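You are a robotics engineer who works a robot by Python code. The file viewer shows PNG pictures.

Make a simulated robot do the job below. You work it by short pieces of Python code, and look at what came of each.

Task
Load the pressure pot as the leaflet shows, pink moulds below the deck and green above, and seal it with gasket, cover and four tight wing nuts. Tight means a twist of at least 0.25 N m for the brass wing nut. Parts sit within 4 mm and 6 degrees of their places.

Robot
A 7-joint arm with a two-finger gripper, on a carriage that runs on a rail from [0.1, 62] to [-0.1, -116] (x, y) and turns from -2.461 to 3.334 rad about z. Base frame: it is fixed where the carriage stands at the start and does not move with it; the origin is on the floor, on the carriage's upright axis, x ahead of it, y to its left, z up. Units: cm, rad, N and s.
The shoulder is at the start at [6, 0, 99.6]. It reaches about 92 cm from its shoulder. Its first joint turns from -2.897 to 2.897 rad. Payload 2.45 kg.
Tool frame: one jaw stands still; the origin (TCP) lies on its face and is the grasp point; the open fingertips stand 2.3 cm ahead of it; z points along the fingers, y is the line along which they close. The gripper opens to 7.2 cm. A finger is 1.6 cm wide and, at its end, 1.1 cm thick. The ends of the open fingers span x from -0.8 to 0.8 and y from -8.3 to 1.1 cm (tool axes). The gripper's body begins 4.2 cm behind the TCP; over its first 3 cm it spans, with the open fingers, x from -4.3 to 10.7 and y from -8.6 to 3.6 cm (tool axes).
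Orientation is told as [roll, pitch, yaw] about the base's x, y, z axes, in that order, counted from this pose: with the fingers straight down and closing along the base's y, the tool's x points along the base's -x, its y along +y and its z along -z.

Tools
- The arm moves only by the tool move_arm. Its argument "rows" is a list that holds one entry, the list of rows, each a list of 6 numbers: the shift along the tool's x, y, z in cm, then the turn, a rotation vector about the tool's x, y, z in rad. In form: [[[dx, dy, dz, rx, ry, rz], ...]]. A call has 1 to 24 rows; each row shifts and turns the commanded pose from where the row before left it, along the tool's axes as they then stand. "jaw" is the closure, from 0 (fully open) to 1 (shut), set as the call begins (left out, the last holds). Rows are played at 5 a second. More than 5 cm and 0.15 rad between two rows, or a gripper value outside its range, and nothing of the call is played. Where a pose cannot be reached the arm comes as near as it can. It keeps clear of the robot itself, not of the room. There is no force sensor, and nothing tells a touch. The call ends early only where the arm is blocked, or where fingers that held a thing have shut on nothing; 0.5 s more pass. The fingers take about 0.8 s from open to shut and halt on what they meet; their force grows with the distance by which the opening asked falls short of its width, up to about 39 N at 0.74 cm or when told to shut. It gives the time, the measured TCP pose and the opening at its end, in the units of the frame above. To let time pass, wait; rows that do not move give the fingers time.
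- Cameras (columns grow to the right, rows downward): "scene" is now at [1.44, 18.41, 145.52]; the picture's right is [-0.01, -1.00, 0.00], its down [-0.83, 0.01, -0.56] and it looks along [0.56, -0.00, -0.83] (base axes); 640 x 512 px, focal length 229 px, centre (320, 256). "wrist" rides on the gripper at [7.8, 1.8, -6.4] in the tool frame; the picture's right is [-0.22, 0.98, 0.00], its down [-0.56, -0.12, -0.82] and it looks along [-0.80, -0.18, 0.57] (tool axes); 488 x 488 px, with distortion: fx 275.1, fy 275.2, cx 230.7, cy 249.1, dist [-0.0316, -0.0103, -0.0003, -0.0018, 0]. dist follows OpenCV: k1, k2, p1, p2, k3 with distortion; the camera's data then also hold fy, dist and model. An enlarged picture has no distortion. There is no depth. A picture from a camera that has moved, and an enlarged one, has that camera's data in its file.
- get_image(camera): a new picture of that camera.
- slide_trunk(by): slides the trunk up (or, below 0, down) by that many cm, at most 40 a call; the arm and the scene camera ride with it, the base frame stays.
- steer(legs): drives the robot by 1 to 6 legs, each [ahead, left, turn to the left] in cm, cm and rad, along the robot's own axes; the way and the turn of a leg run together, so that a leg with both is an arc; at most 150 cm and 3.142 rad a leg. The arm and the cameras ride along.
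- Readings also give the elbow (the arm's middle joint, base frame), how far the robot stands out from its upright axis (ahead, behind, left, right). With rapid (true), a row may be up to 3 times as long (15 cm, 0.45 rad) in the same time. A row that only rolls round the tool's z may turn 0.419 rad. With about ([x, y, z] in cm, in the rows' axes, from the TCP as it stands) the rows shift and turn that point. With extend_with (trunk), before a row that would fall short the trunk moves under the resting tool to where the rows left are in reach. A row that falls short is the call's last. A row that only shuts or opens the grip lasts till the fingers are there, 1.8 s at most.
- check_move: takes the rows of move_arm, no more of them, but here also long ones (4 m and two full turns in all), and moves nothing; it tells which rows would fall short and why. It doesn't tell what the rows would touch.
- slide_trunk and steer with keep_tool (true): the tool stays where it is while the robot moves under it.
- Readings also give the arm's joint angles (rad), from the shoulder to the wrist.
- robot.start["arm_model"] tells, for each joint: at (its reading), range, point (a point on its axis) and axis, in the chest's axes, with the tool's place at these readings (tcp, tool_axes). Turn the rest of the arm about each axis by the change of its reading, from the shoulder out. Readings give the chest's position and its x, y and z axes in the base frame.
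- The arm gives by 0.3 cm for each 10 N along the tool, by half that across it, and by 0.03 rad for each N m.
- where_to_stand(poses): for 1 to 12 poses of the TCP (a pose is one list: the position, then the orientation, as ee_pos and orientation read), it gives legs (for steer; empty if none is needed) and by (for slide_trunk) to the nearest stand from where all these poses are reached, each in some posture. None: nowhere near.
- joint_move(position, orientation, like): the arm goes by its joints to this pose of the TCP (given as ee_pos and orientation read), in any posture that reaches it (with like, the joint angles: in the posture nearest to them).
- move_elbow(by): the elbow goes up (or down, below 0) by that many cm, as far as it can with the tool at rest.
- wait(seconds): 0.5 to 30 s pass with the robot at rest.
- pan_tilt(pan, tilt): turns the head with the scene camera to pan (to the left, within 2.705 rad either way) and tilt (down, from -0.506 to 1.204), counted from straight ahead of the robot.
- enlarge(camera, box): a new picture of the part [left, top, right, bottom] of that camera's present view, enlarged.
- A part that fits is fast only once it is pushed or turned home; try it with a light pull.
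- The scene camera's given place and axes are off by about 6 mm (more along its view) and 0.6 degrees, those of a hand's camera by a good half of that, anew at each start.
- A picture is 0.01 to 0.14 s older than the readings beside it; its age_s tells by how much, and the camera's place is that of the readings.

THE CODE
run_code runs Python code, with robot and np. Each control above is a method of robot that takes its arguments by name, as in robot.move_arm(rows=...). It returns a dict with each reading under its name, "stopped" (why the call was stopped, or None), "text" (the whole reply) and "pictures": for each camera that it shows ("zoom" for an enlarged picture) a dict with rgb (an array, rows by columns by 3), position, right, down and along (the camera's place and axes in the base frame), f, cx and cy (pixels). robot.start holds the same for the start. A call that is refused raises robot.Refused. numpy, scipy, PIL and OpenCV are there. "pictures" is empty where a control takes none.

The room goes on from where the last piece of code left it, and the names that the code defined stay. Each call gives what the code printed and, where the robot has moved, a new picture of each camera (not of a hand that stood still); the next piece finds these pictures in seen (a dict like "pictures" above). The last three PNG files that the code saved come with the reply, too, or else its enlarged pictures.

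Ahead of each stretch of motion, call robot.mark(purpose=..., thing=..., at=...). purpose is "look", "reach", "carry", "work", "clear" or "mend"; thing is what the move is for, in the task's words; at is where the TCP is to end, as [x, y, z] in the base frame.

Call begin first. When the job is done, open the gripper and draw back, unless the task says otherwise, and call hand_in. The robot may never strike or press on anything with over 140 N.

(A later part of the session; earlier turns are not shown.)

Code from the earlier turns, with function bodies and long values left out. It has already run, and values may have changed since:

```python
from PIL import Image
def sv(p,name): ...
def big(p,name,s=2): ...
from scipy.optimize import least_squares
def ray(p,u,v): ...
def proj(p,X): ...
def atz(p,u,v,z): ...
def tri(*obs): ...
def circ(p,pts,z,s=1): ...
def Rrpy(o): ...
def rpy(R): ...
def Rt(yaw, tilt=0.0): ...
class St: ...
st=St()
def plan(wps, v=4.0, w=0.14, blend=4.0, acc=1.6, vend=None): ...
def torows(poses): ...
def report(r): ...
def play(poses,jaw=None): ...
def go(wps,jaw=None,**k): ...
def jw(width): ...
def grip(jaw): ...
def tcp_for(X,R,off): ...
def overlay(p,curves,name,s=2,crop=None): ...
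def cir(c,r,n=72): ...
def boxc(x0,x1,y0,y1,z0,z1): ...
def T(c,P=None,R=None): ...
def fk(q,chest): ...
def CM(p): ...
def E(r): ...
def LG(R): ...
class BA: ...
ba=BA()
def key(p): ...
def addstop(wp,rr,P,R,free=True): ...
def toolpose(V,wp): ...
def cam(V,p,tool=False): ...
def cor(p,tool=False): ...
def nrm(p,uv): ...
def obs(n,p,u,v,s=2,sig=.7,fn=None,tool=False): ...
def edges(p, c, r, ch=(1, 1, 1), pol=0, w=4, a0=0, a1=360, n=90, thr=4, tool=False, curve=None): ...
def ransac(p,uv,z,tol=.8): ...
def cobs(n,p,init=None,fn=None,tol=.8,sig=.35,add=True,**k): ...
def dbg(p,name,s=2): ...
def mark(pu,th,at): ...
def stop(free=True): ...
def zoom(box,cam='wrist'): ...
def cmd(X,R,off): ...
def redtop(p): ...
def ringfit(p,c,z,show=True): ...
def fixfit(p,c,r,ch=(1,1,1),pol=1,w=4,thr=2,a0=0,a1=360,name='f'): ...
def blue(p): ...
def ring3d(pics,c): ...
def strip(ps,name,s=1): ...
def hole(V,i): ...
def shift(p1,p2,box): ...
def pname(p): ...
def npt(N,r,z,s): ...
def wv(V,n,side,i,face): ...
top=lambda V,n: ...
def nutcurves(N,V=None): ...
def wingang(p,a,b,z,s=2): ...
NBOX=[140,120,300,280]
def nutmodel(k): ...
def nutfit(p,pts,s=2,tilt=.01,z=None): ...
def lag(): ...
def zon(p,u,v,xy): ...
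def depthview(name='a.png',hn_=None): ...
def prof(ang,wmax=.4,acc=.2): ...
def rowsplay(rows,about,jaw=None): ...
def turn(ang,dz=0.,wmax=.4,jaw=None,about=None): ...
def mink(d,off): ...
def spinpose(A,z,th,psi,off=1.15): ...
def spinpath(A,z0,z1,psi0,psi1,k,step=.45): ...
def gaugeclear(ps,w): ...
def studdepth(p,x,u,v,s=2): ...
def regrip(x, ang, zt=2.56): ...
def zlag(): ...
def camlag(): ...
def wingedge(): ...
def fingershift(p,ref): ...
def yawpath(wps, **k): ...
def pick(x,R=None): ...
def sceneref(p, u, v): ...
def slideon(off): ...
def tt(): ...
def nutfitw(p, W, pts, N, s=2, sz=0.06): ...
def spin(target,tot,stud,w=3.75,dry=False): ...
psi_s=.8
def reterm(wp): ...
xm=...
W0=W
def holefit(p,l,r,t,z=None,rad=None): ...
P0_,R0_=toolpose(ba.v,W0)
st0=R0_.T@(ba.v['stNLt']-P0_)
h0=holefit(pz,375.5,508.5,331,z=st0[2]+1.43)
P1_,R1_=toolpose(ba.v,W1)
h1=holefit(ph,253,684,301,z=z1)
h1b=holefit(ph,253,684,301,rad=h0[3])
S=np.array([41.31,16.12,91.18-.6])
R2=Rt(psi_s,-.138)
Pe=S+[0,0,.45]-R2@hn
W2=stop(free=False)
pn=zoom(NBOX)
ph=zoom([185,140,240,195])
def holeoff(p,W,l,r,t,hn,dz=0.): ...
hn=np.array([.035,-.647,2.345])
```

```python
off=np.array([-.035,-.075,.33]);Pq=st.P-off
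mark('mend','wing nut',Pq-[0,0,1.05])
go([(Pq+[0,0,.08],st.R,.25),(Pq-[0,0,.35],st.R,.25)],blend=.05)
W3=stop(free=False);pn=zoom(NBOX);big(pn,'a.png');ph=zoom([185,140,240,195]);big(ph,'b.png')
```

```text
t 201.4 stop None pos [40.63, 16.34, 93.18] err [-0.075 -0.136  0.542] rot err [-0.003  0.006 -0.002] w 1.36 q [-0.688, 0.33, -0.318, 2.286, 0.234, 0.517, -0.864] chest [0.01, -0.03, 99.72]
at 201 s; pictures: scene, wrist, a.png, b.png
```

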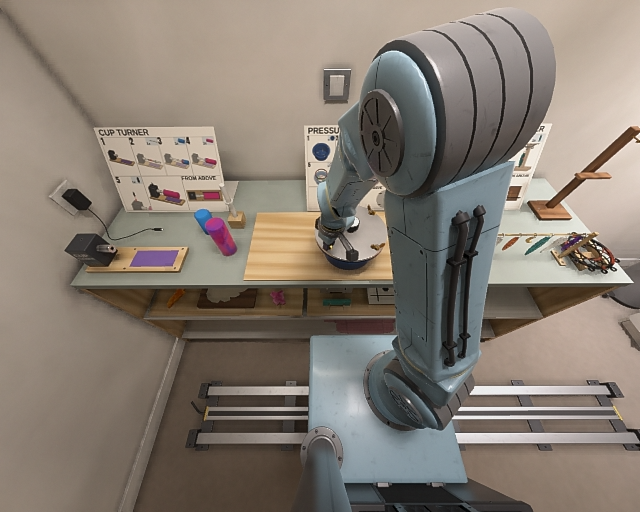

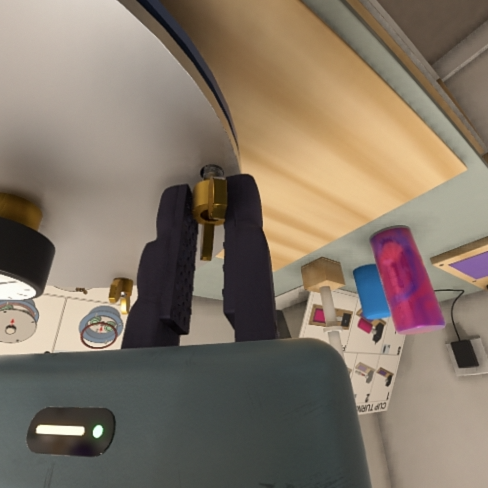

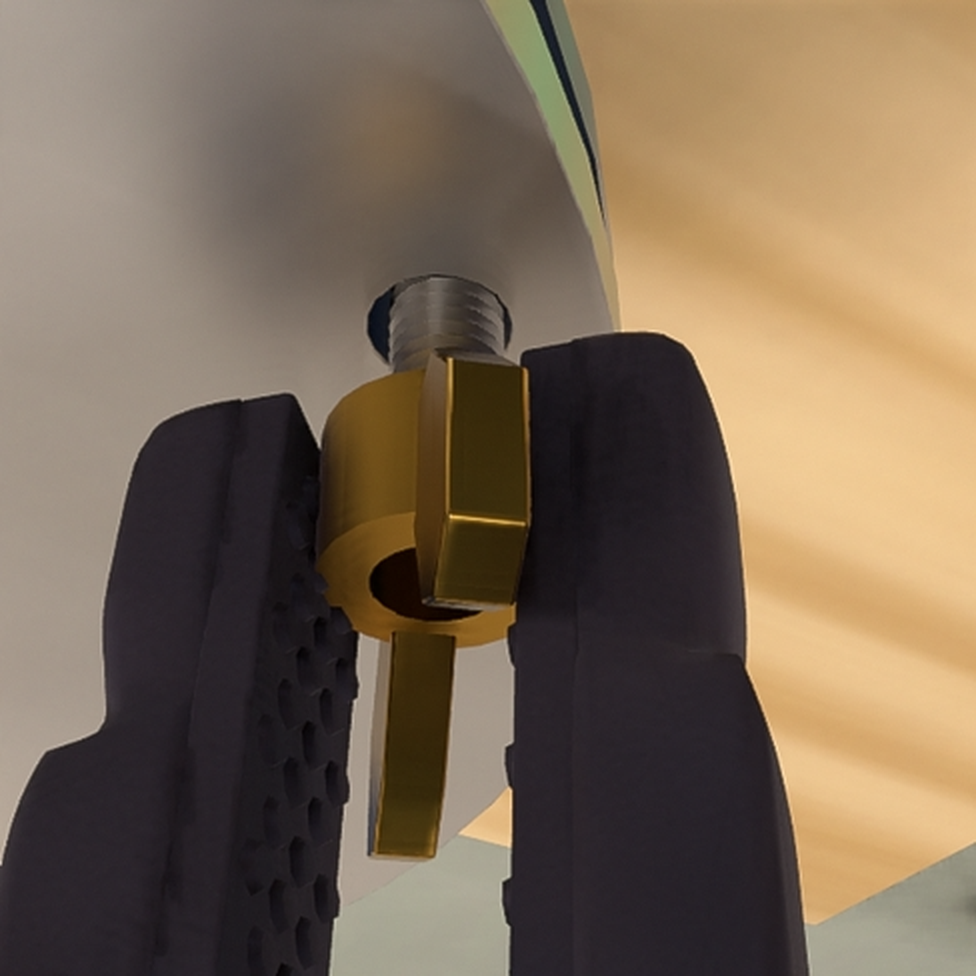

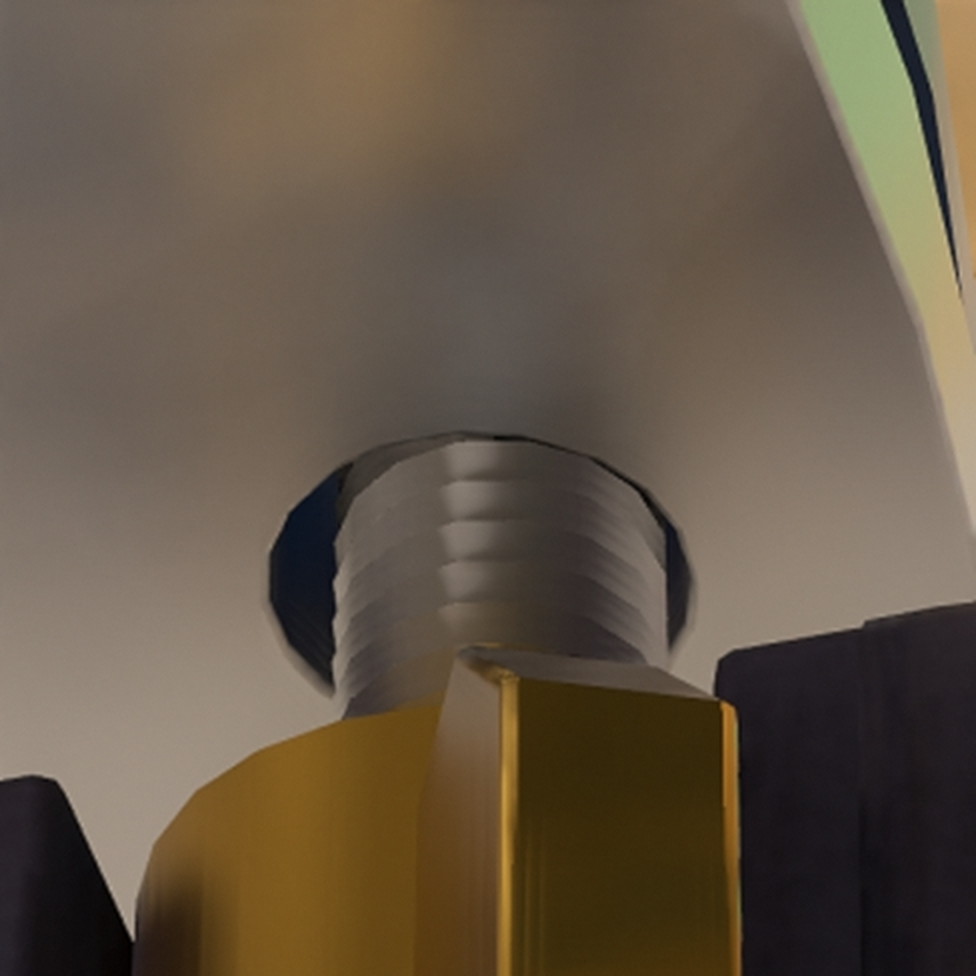

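```python
holeoff(ph,W3,263,698,430,hn)
mark('carry','wing nut',st.P-[0,0,.7])
go([(st.P-[0,0,.7],st.R,.4)])
p=zoom([170,165,255,250]);Image.fromarray(np.clip(255*(p['rgb']/255.)**.6,0,255).astype('uint8')).resize((976,976),Image.LANCZOS).save('a.png');pn=zoom(NBOX);big(pn,'b.png')
```

```text
shift [-0.028  0.044  0.528] off [-0.011 -0.054 -0.327] tool [ 0.046 -0.03   0.327]
t 202.2 stop None pos [40.54, 16.4, 92.59] err [-0.165 -0.076  0.652] rot err [-0.003  0.006  0.003] w 1.36 q [-0.677, 0.34, -0.305, 2.293, 0.253, 0.496, -0.871] chest [-0.02, -0.01, 99.73]
at 202 s; pictures: scene, wrist, a.png, b.png
```

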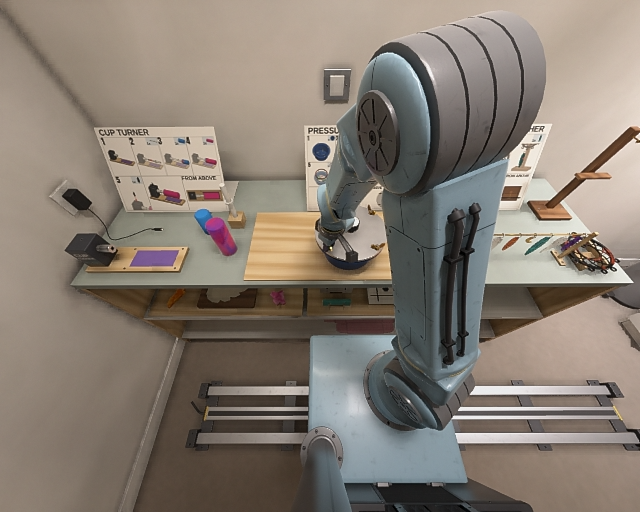

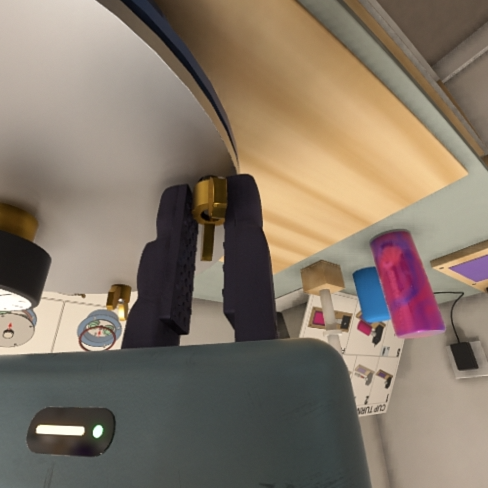

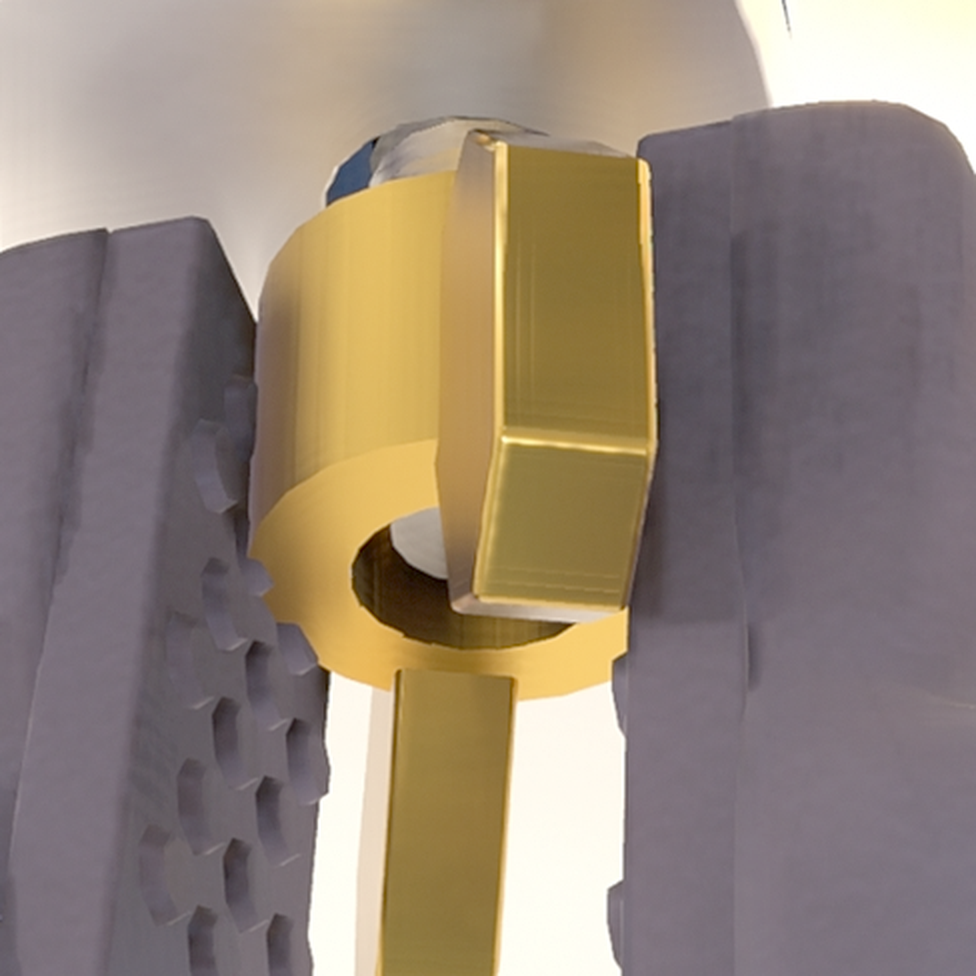

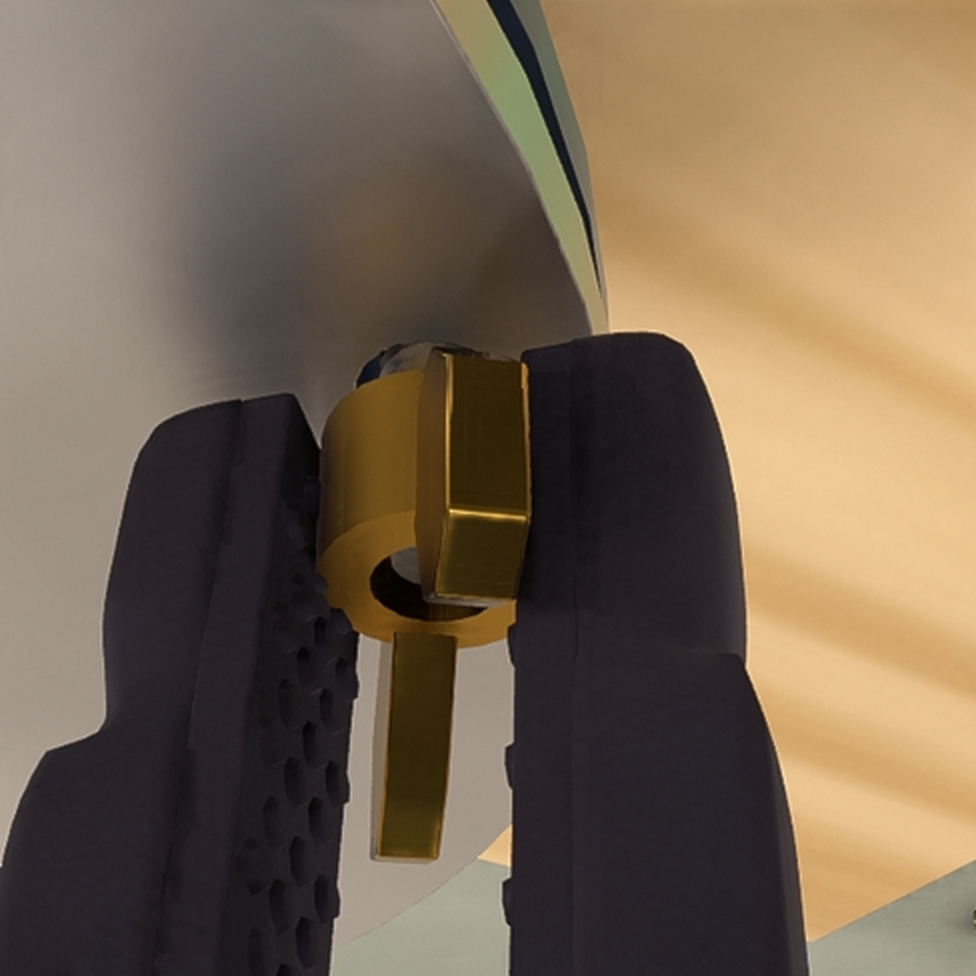

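```python
xn=nutfit(pn,{(1,-1,0):(436,347),(1,-1,1):(451,354),(1,-1,2):(448,510),(1,-1,3):(433,593),(1,-1,4):(423,599),(1,1,1):(529,363),(1,1,2):(530,517),(1,1,3):(516,599),(1,1,4):(499,607),'c':(437,583),(-1,-1,3):(376,856),(-1,1,3):(439,859)},tilt=.3)
a0=psi_s-xn[5]
A=st.P+st.R@hn;f=np.cumsum(prof(1.6,.148,.1))
ps=[(A+[0,0,.02*t/1.6]-Rt(psi_s-t,-.138)@hn,Rt(psi_s-t,-.138)) for t in f]
print(robot.check_move(rows=[torows(ps)])['text'])
mark('work','wing nut',ps[-1][0]);play(ps);st.psi=psi_s-1.6;tot=1.6
p=zoom([170,165,255,250]);Image.fromarray(np.clip(255*(p['rgb']/255.)**.6,0,255).astype('uint8')).resize((976,976),Image.LANCZOS).save('a.png');print(A)
```

```text
nut in hand [ 0.102 -0.621  2.272  0.016  0.134  0.407] rms 0.76
every row is in reach
t 204.9 stop None pos [41.58, 16.83, 92.56] err [-0.054 -0.059  0.602] rot err [0.001 0.004 0.006] w 1.36 q [-1.272, 0.571, -0.997, 2.211, 0.426, 0.733, 0.461] chest [-0.02, -0.02, 99.67]
[41.37  16.232 89.611]
at 205 s; pictures: scene, wrist, a.png
```

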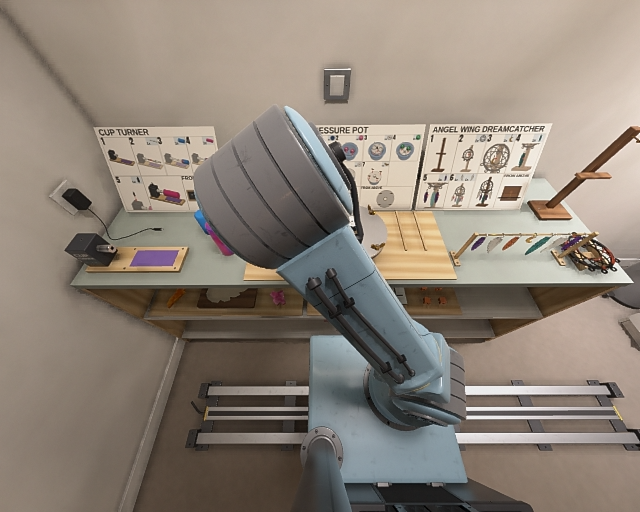

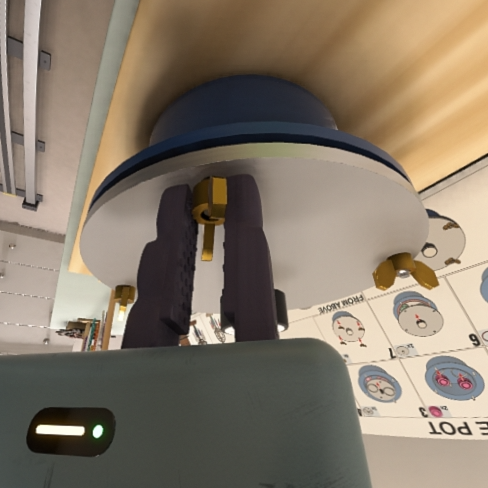

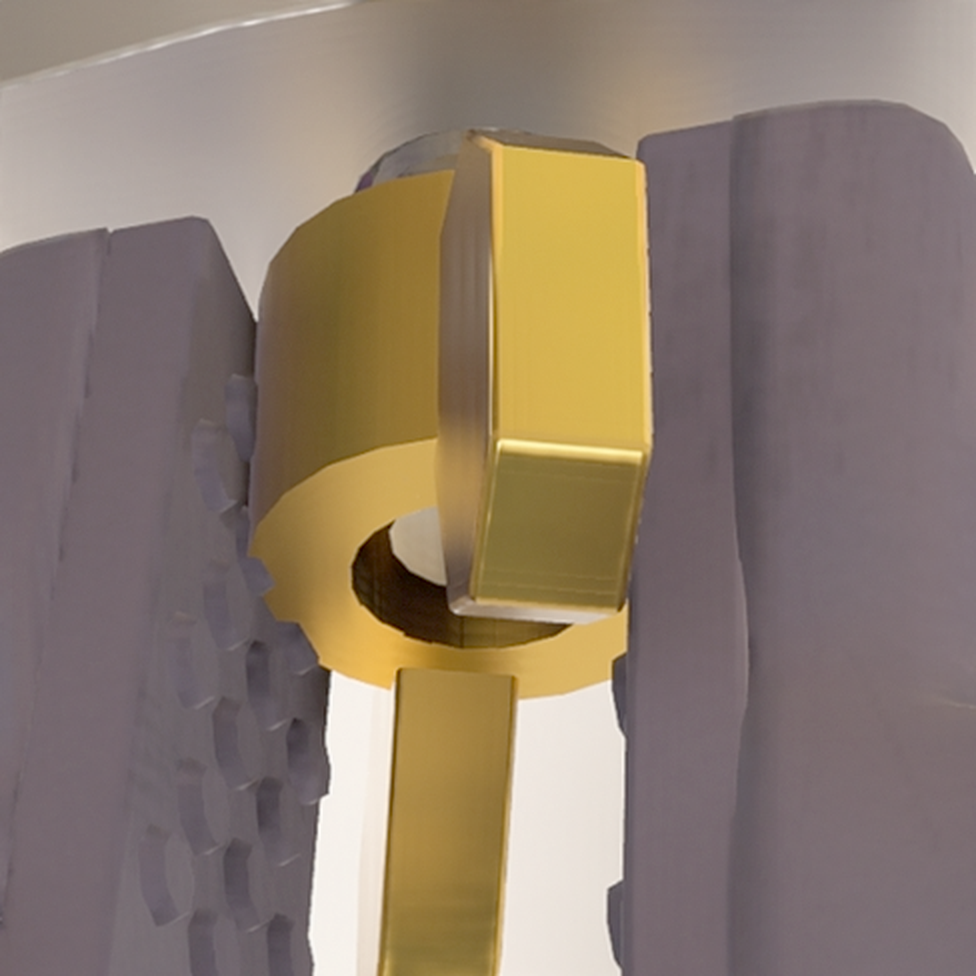

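```python
A=np.array([41.37,16.19,92.2]);dpsi=tot+8*np.pi-.81-24.5-xn[5]
SP=spinpath(A,92.3,92.1,st.psi,st.psi+dpsi,4,step=.53)
Rh=Rt(st.psi,-.065);pre=[((st.P+st.R@hn+SP[0][0]+SP[0][1]@hn)/2+Rh@[.1,.08,0]-Rh@hn,Rh)]
SP=pre+SP;gc=gaugeclear(SP,3.75);print(len(SP),gc,st.psi+dpsi);assert gc>1
rows=np.array(torows(SP));print(rows[:3],np.linalg.norm(rows[:,3:],axis=1).max())
mark('work','wing nut',SP[-1][0]);grip(jw(3.75));play(SP);st.psi+=dpsi
p=zoom([130,120,290,280]);big(p,'a.png')
```

```text
48 1.9907383333872257 0.2153863108846894
[[-0.294  0.319 -0.13  -0.     0.073 -0.   ]
 [-0.459  0.159 -0.141 -0.     0.065 -0.009]
 [-1.056 -0.198  0.004  0.     0.    -0.022]] 0.073
t 205.7 stop None pos [41.78, 16.77, 92.64] err [ 0.146 -0.119  0.682] rot err [0.004 0.003 0.   ] w 3.73 q [-1.269, 0.572, -0.998, 2.21, 0.428, 0.737, 0.466] chest [0.01, -0.02, 99.67]
t 210.9 stop None pos [41.27, 17.28, 92.92] err [ 0.026 -0.155  0.718] rot err [0.005 0.006 0.005] w 3.73 q [-1.061, 0.476, -0.761, 2.187, 0.335, 0.784, 0.016] chest [0.01, -0.02, 99.72]
t 216.0 stop None pos [41.15, 17.25, 92.76] err [ 0.026 -0.063  0.66 ] rot err [-0.004  0.007  0.008] w 3.73 q [-0.948, 0.433, -0.602, 2.192, 0.22, 0.735, -0.363] chest [-0.02, -0.03, 99.73]
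at 216 s; pictures: scene, wrist, a.png
```

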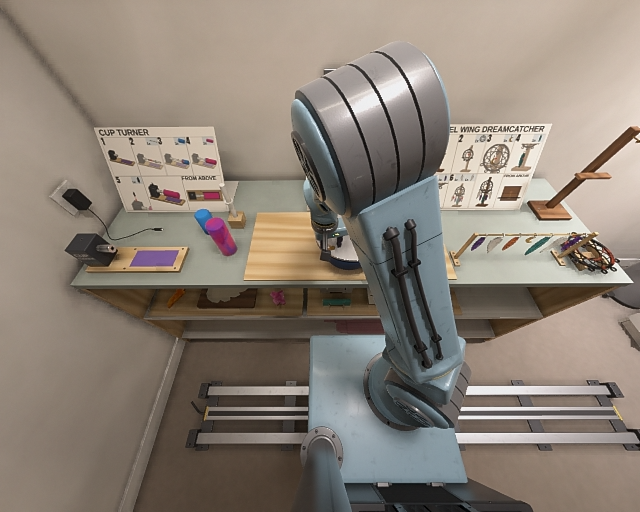

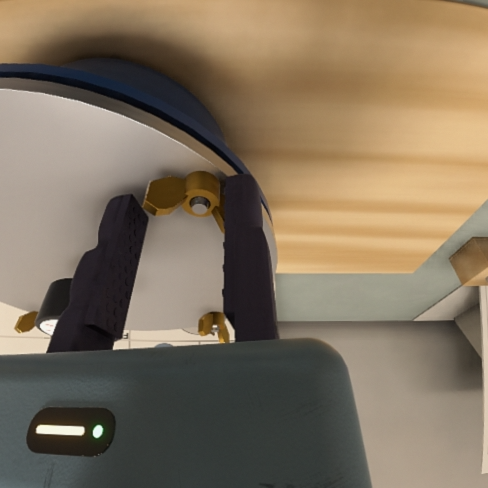

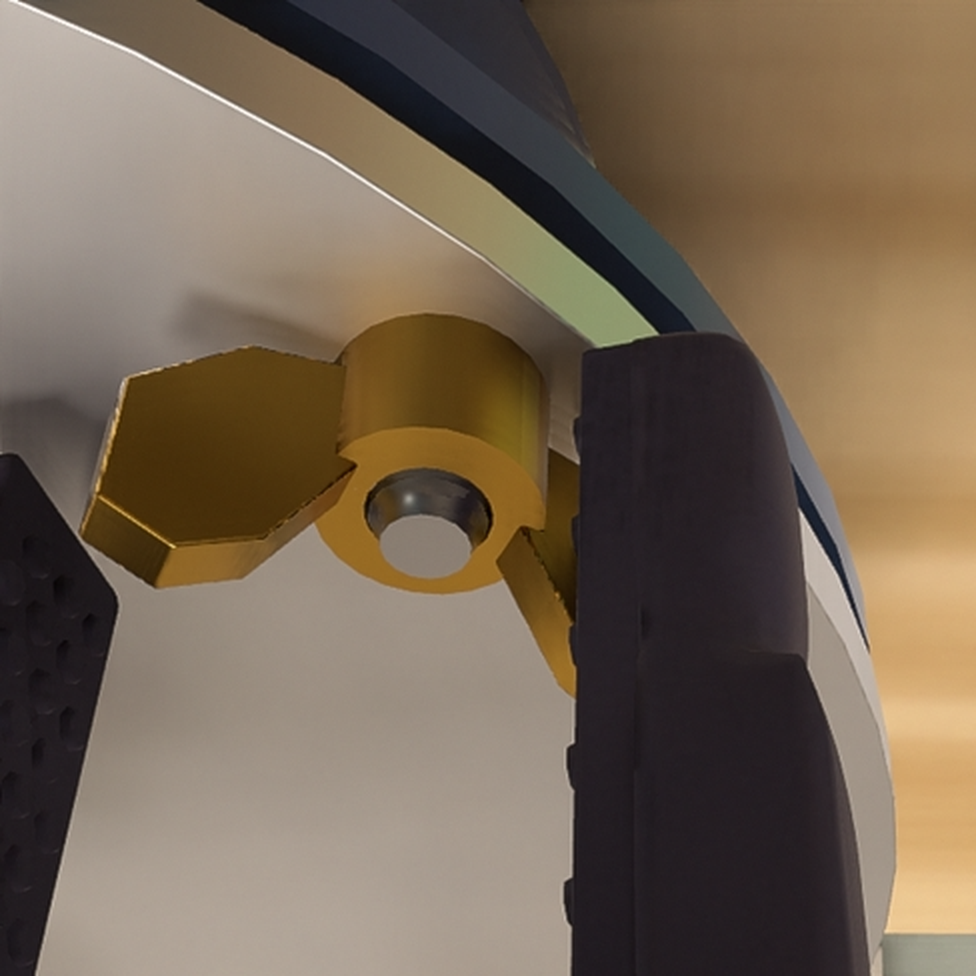

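```python
x=nutfit(p,{(1,1,0):(250,347),(1,1,1):(123,379),(1,1,2):(97,494),(1,1,3):(172,545),(1,1,4):(264,538),(1,-1,2):(80,535),(1,-1,3):(156,587),(1,-1,4):(242,578),'c':(428,512)})
d=studdepth(p,x,426,546);print('total',tt()+x[5]);print(st.P+st.R@x[:3], st.last['ee_pos']+st.R@x[:3])
assert d>1.36 and abs(x[2]-3)<.15 and -1.05<x[5]<-.7
ang=-x[5]-.37;mark('reach','wing nut',st.P+st.R@x[:3]-Rt(st.psi+ang)@[0,-.76,2.6])
regrip(x,ang,zt=2.6);st.psi+=ang;hn=np.array([0,-.69,2.6])
ref=zoom(NBOX);big(ref,'a.png');print(tt(),zlag(),camlag())
```

```text
nut in hand [-0.077 -1.179  3.049  0.    -0.003 -0.867] rms 0.53
depth 1.407 [-0.002  0.006]
total 24.44258014342336
[41.452 16.178 89.051] [41.478 16.114 89.711]
t 217.2 stop None pos [40.9, 16.84, 92.56] err [-0.055  0.087  0.909] rot err [0.    0.001 0.007] w 3.73 q [-0.81, 0.401, -0.442, 2.213, 0.136, 0.679, -0.757] chest [0.0, -0.01, 99.73]
t 218.2 stop None pos [40.89, 16.65, 92.46] err [-0.065 -0.103  0.809] rot err [0.002 0.001 0.   ] w 1.34 q [-0.806, 0.4, -0.442, 2.215, 0.14, 0.679, -0.757] chest [0.0, -0.02, 99.73]
24.81258014342336 0.00019383247405412499 0.001161036792621902
at 218 s; pictures: scene, wrist, a.png
```

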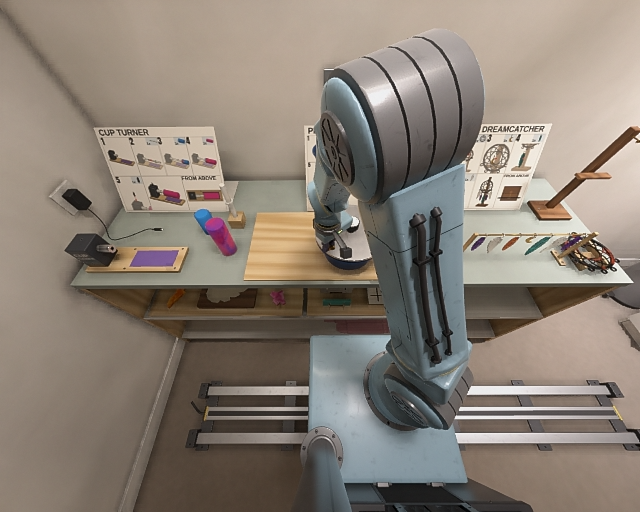

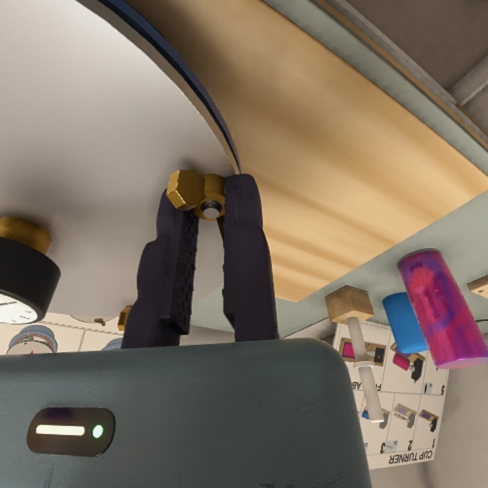

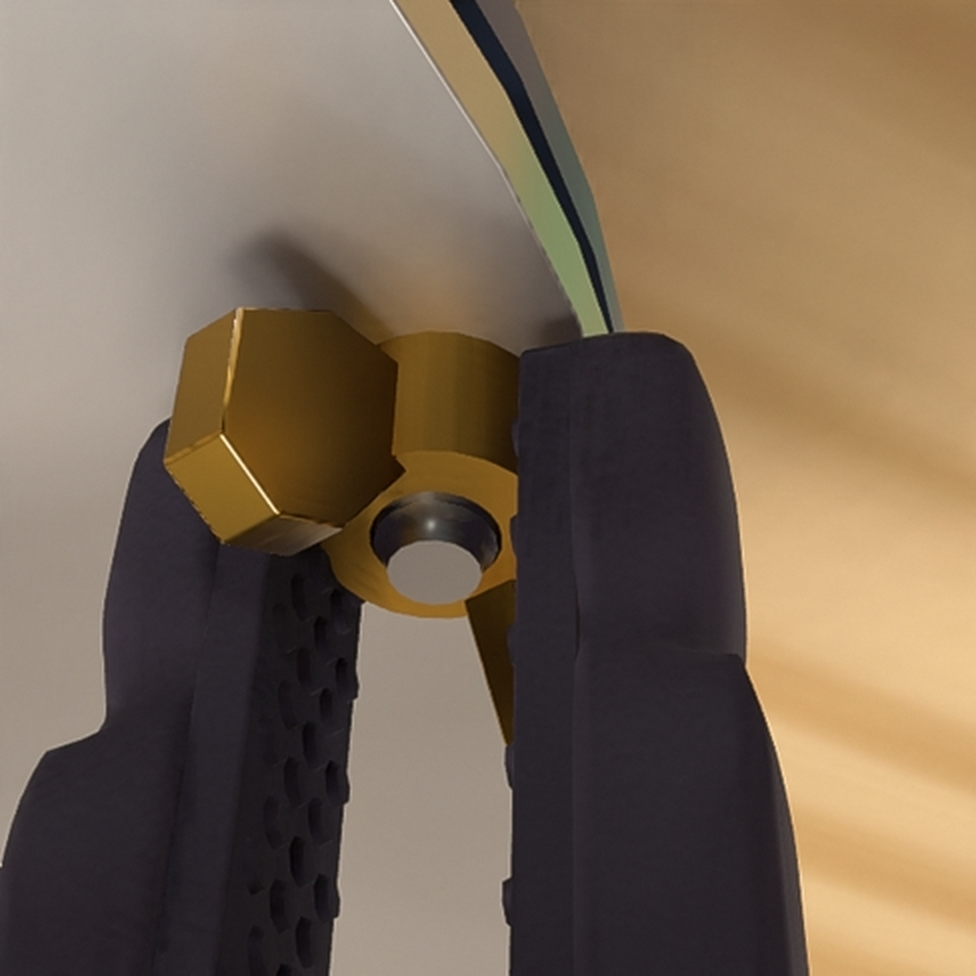

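```python
mark('work','wing nut',st.P)
a=26.16-tt();v=list(prof(a-.12,.272))+[.07,.05]
rowsplay([[0,0,0,0,0,u] for u in v],[0,-.69,0]);st.psi-=a
p=zoom(NBOX);big(p,'a.png');print(tt(),zlag(),camlag(),fingershift(p,ref))
```

```text
t 220.1 stop None pos [41.8, 16.73, 92.43] err [-0.015 -0.057  0.779] rot err [-0.     0.001  0.021] w 1.39 q [-1.107, 0.524, -0.852, 2.187, 0.417, 0.806, 0.223] chest [-0.03, -0.03, 99.73]
26.16 0.020614329102979237 0.019830958617759208 [-4.582  0.848]
at 220 s; pictures: scene, wrist, a.png
```

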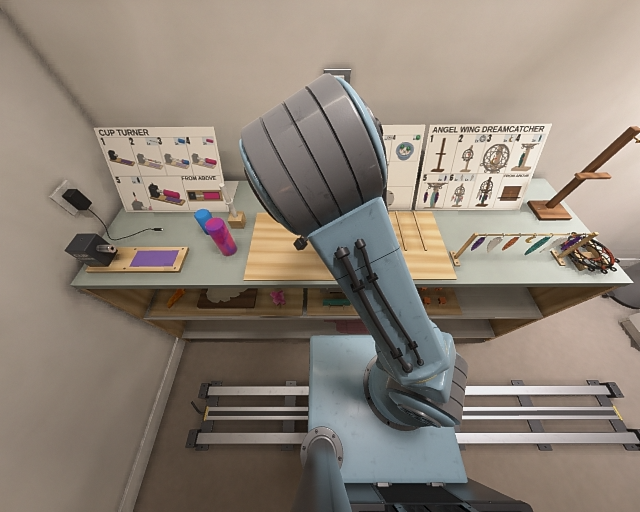

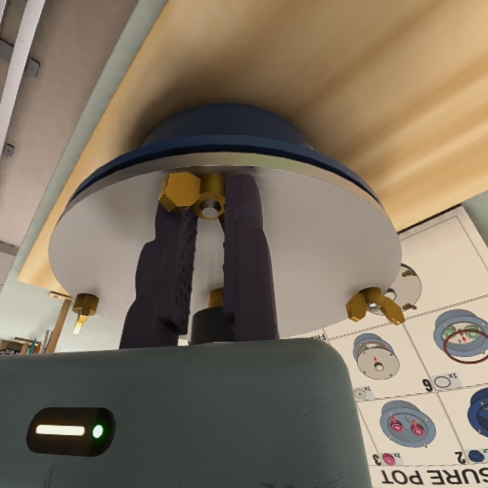

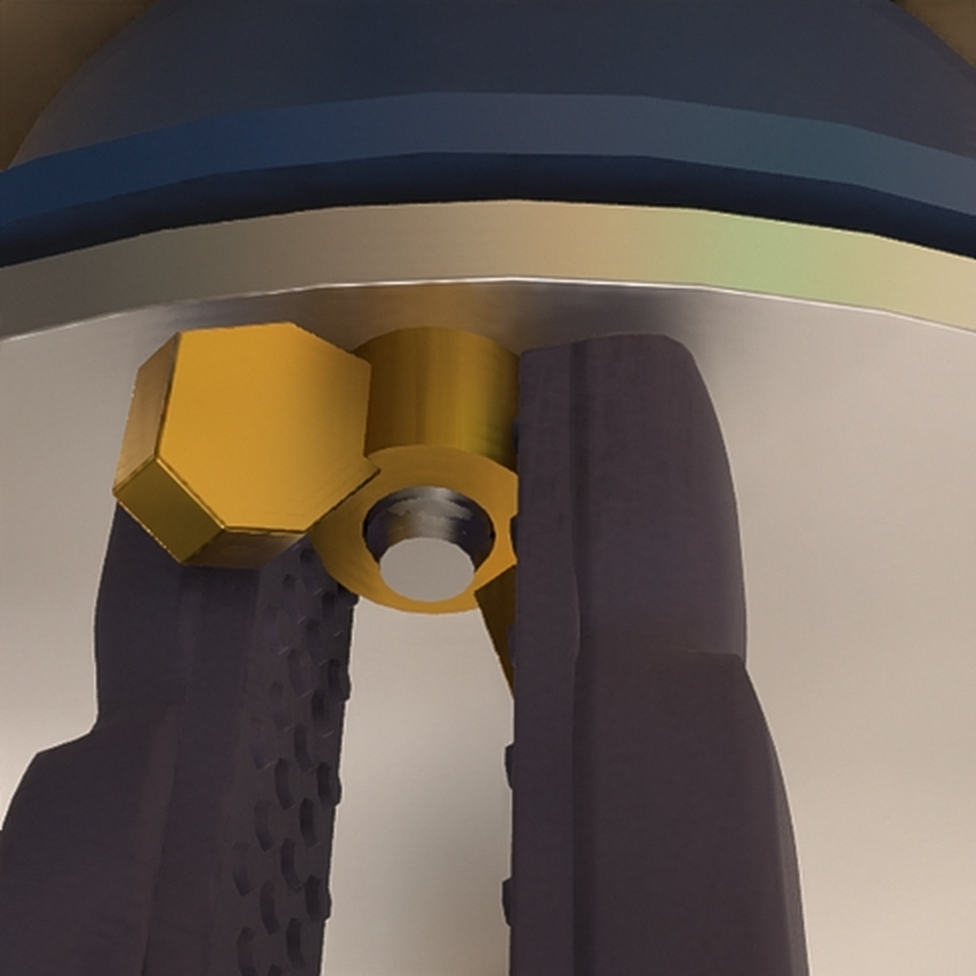

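```python
l0=(zlag(),camlag())
mark('clear','wing nut',st.P+[0,0,4])
grip(jw(3.5));sb=(l0[0]-zlag(),l0[1]-camlag());print('spring-back',sb)
p4=zoom(NBOX);big(p4,'b.png');psi4=st.psi;tt4=tt()
assert np.mean(sb)>.012
ps1=1.741-.40;R1=Rt(ps1);Pe=ba.v['stNRt']*[1,1,0]+[.03,.1,92.0]-R1@[0,-1.2,0]
Pu=st.P+st.R@[0,.25,0];ps0=st.psi
mark('reach','wing nut',Pe+R1@[0,-.44,.3])
ps=yawpath([(Pu+[0,0,.3],ps0,1.2),(Pu+[0,0,4.4],ps0,3.),(Pe+[0,0,4.1],ps1,3.),(Pe,ps1,1.5)],blend=1.2)
play(ps,jaw=jw(3.2))
p=zoom(NBOX);big(p,'a.png')
```

```text
t 220.9 stop None pos [41.75, 16.85, 92.43] err [-0.065  0.063  0.779] rot err [0.001 0.001 0.002] w 3.49 q [-1.108, 0.525, -0.855, 2.187, 0.424, 0.806, 0.234] chest [0.0, -0.01, 99.72]
spring-back (np.float64(0.01900049669889748), np.float64(0.019850674548470434))
t 225.1 stop None pos [40.07, 2.01, 92.71] err [-0.099 -0.049  0.71 ] rot err [ 0.001  0.006 -0.002] w 3.19 q [-0.431, 0.316, -0.438, 2.347, 0.113, 0.609, -1.719] chest [0.0, -0.03, 99.68]
at 225 s; pictures: scene, wrist, b.png, a.png
```

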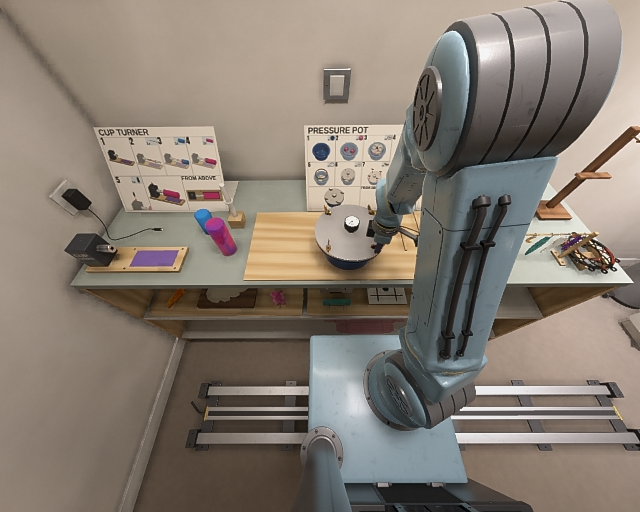

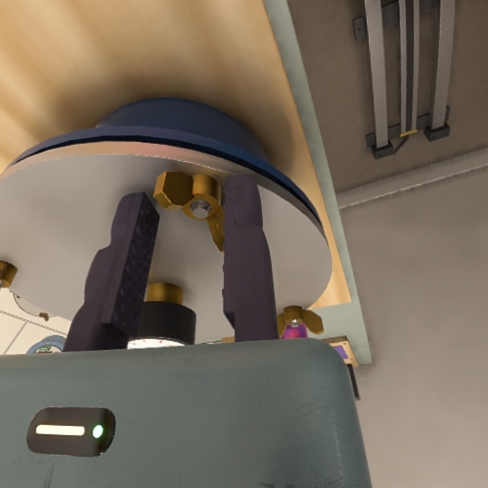

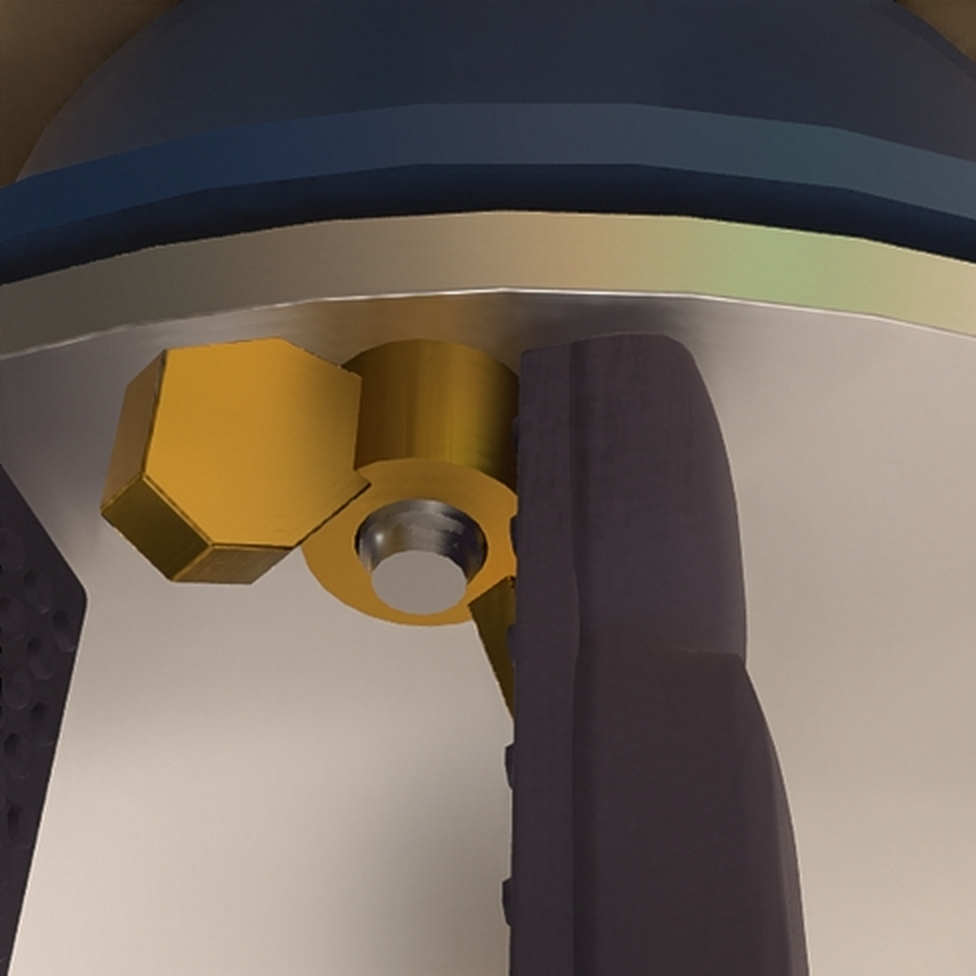

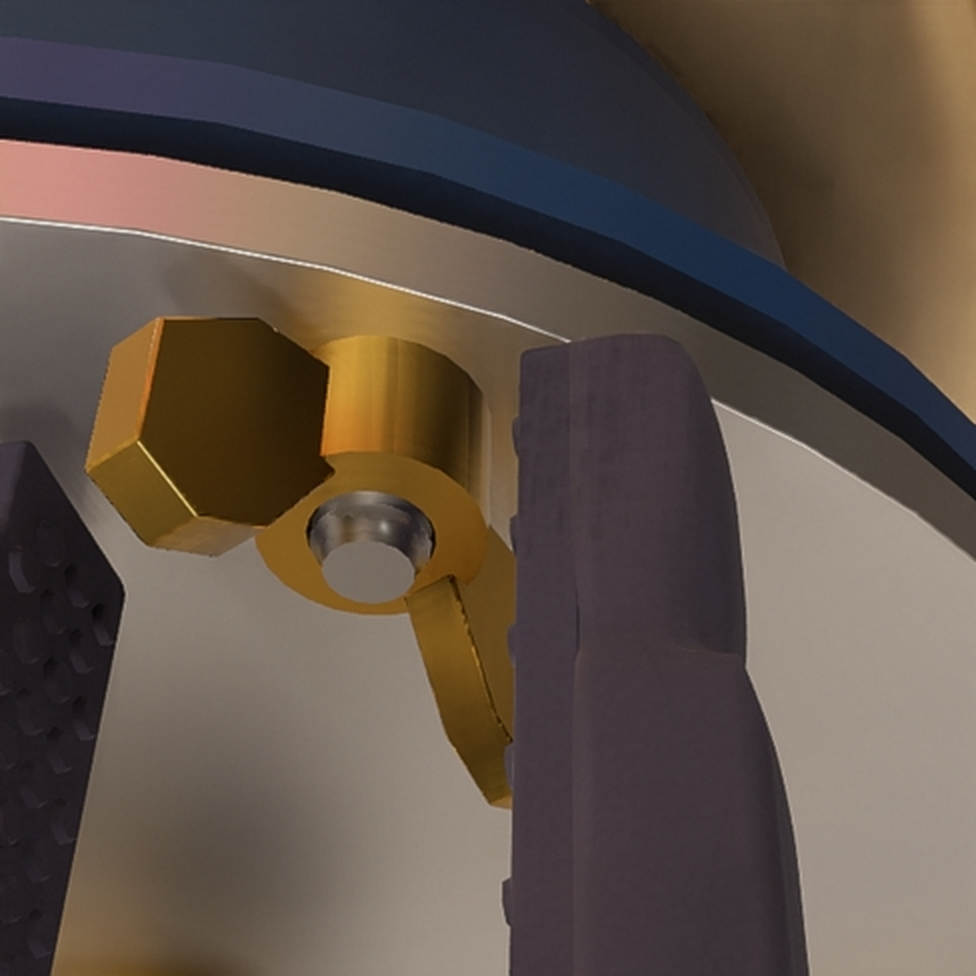

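```python
x=nutfit(p,{(1,1,0):(260,318),(1,1,1):(161,318),(1,1,2):(139,442),(1,1,3):(196,515),(1,1,4):(267,528),(1,-1,1):(110,349),(1,-1,2):(85,470),(1,-1,3):(145,544),(1,-1,4):(216,556),'c':(371,532)})
d=studdepth(p,x,367,571);print('abs',st.psi-x[5])
assert abs(x[5]+.4)<.08 and abs(x[1]+1.15)<.2
Pg=st.P+st.R@(x[:3]-[0,-.76,2.65]);go([(Pg,st.R,.4)]);grip(1)
ref=zoom(NBOX);print(zlag(),camlag())
mark('work','wing nut',st.P)
rowsplay([[0,0,0,0,0,u] for u in (.08,.08,.04)],[0,-.69,0]);st.psi-=.2
p=zoom(NBOX);big(p,'a.png');print(zlag(),camlag(),fingershift(p,ref))
```

```text
nut in hand [-0.13  -1.15   2.906 -0.007  0.011 -0.405] rms 0.81
depth 1.446 [ 0.003 -0.009]
abs 1.7458614035173246
t 225.9 stop None pos [40.73, 2.04, 92.44] err [ 0.152 -0.058  0.696] rot err [ 0.001  0.004 -0.002] w 3.19 q [-0.426, 0.33, -0.431, 2.335, 0.12, 0.607, -1.723] chest [-0.01, -0.03, 99.68]
t 226.9 stop None pos [40.78, 2.04, 92.44] err [ 0.202 -0.058  0.696] rot err [0.001 0.003 0.008] w 1.34 q [-0.422, 0.33, -0.428, 2.335, 0.119, 0.607, -1.73] chest [0.01, -0.03, 99.68]
0.007999993999950267 0.008574641429543636
t 227.8 stop None pos [40.65, 2.12, 92.57] err [ 0.028 -0.108  0.826] rot err [ 0.001 -0.001  0.025] w 1.37 q [-0.492, 0.339, -0.508, 2.337, 0.171, 0.613, -1.6] chest [0.0, 0.02, 99.53]
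0.024999495833239432 0.025257404793274263 [-6.024  1.133]
at 228 s; pictures: scene, wrist, a.png
```

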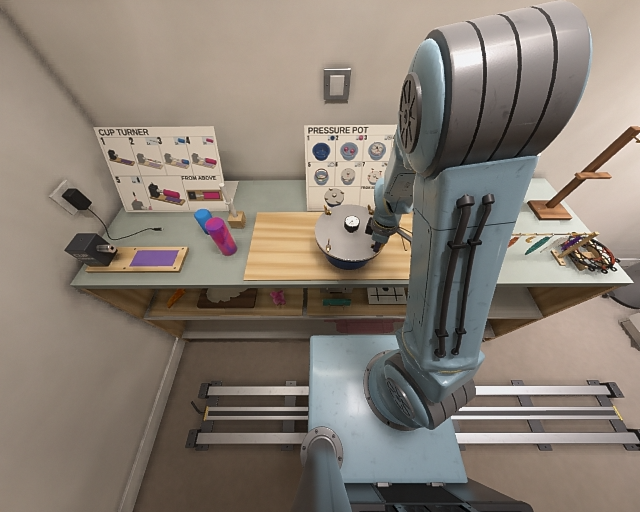

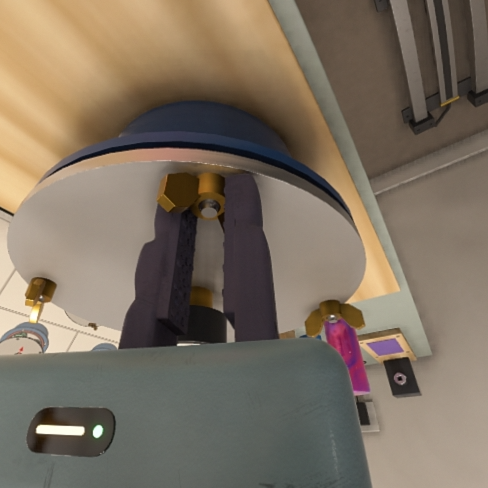

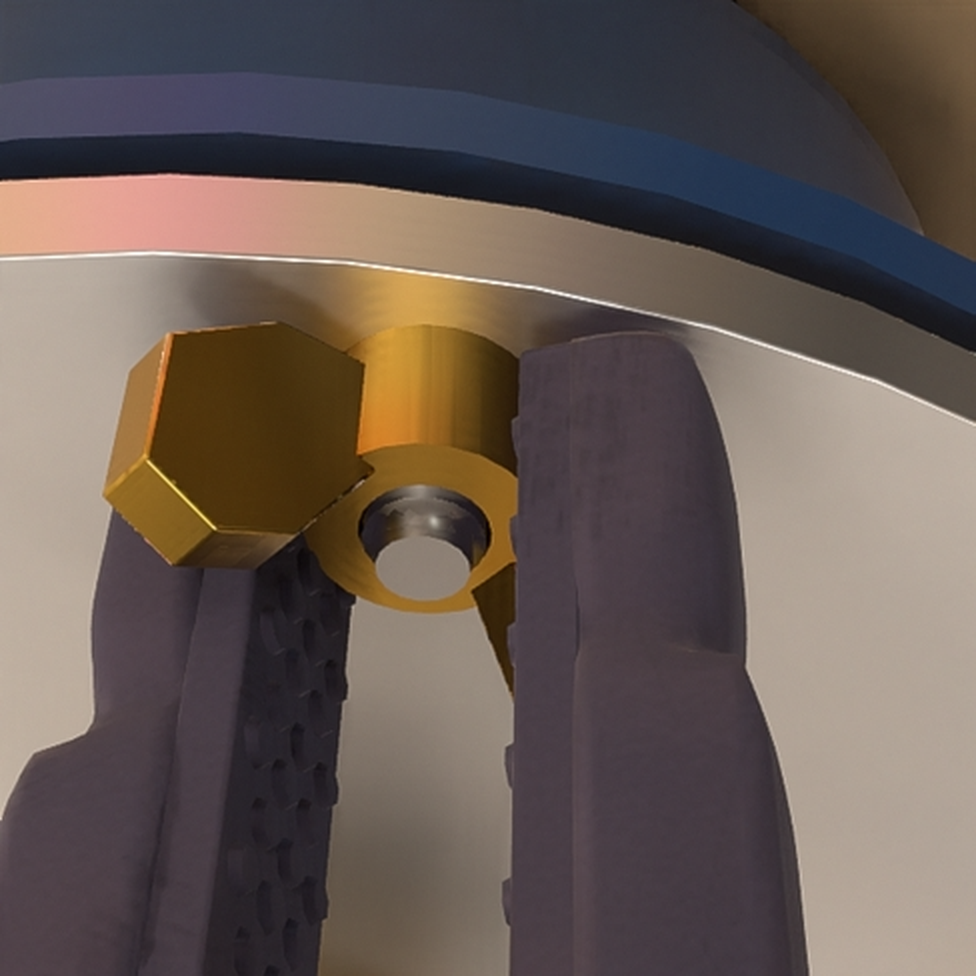

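```python
l0=(zlag(),camlag())
Pf=np.array([40.,-10.,106.]);mark('clear','wing nut',Pf)
grip(jw(3.75));print('spring-back',l0[0]-zlag(),l0[1]-camlag())
Pu=st.P+st.R@[0,.25,0]
go([(Pu+[0,0,.3],st.R,1.2),(Pu+[0,0,6],st.R,3.),(Pf,st.R,3.5)],jaw=0,blend=2.5)
s=zoom([305,190,395,275],'scene');big(s,'a.png')
big(zoom([60,110,420,300],'scene'),'b.png')
big(robot.start['pictures']['scene'],'c.png',s=1)
```

```text
t 228.6 stop None pos [40.6, 2.12, 92.57] err [-0.022 -0.108  0.826] rot err [0.001 0.002 0.004] w 3.72 q [-0.497, 0.34, -0.515, 2.337, 0.175, 0.618, -1.585] chest [-0.01, 0.01, 99.54]
spring-back 0.020999497166582358 0.022377262130674327
t 230.6 stop None pos [40.07, -10.21, 106.68] err [ 0.07 -0.21  0.68] rot err [0.003 0.001 0.004] w 7.18 q [-0.358, 0.089, -0.691, 2.094, -0.244, 1.152, -1.829] chest [0.01, 0.01, 99.54]
at 231 s; pictures: scene, wrist, a.png, b.png, c.png
```

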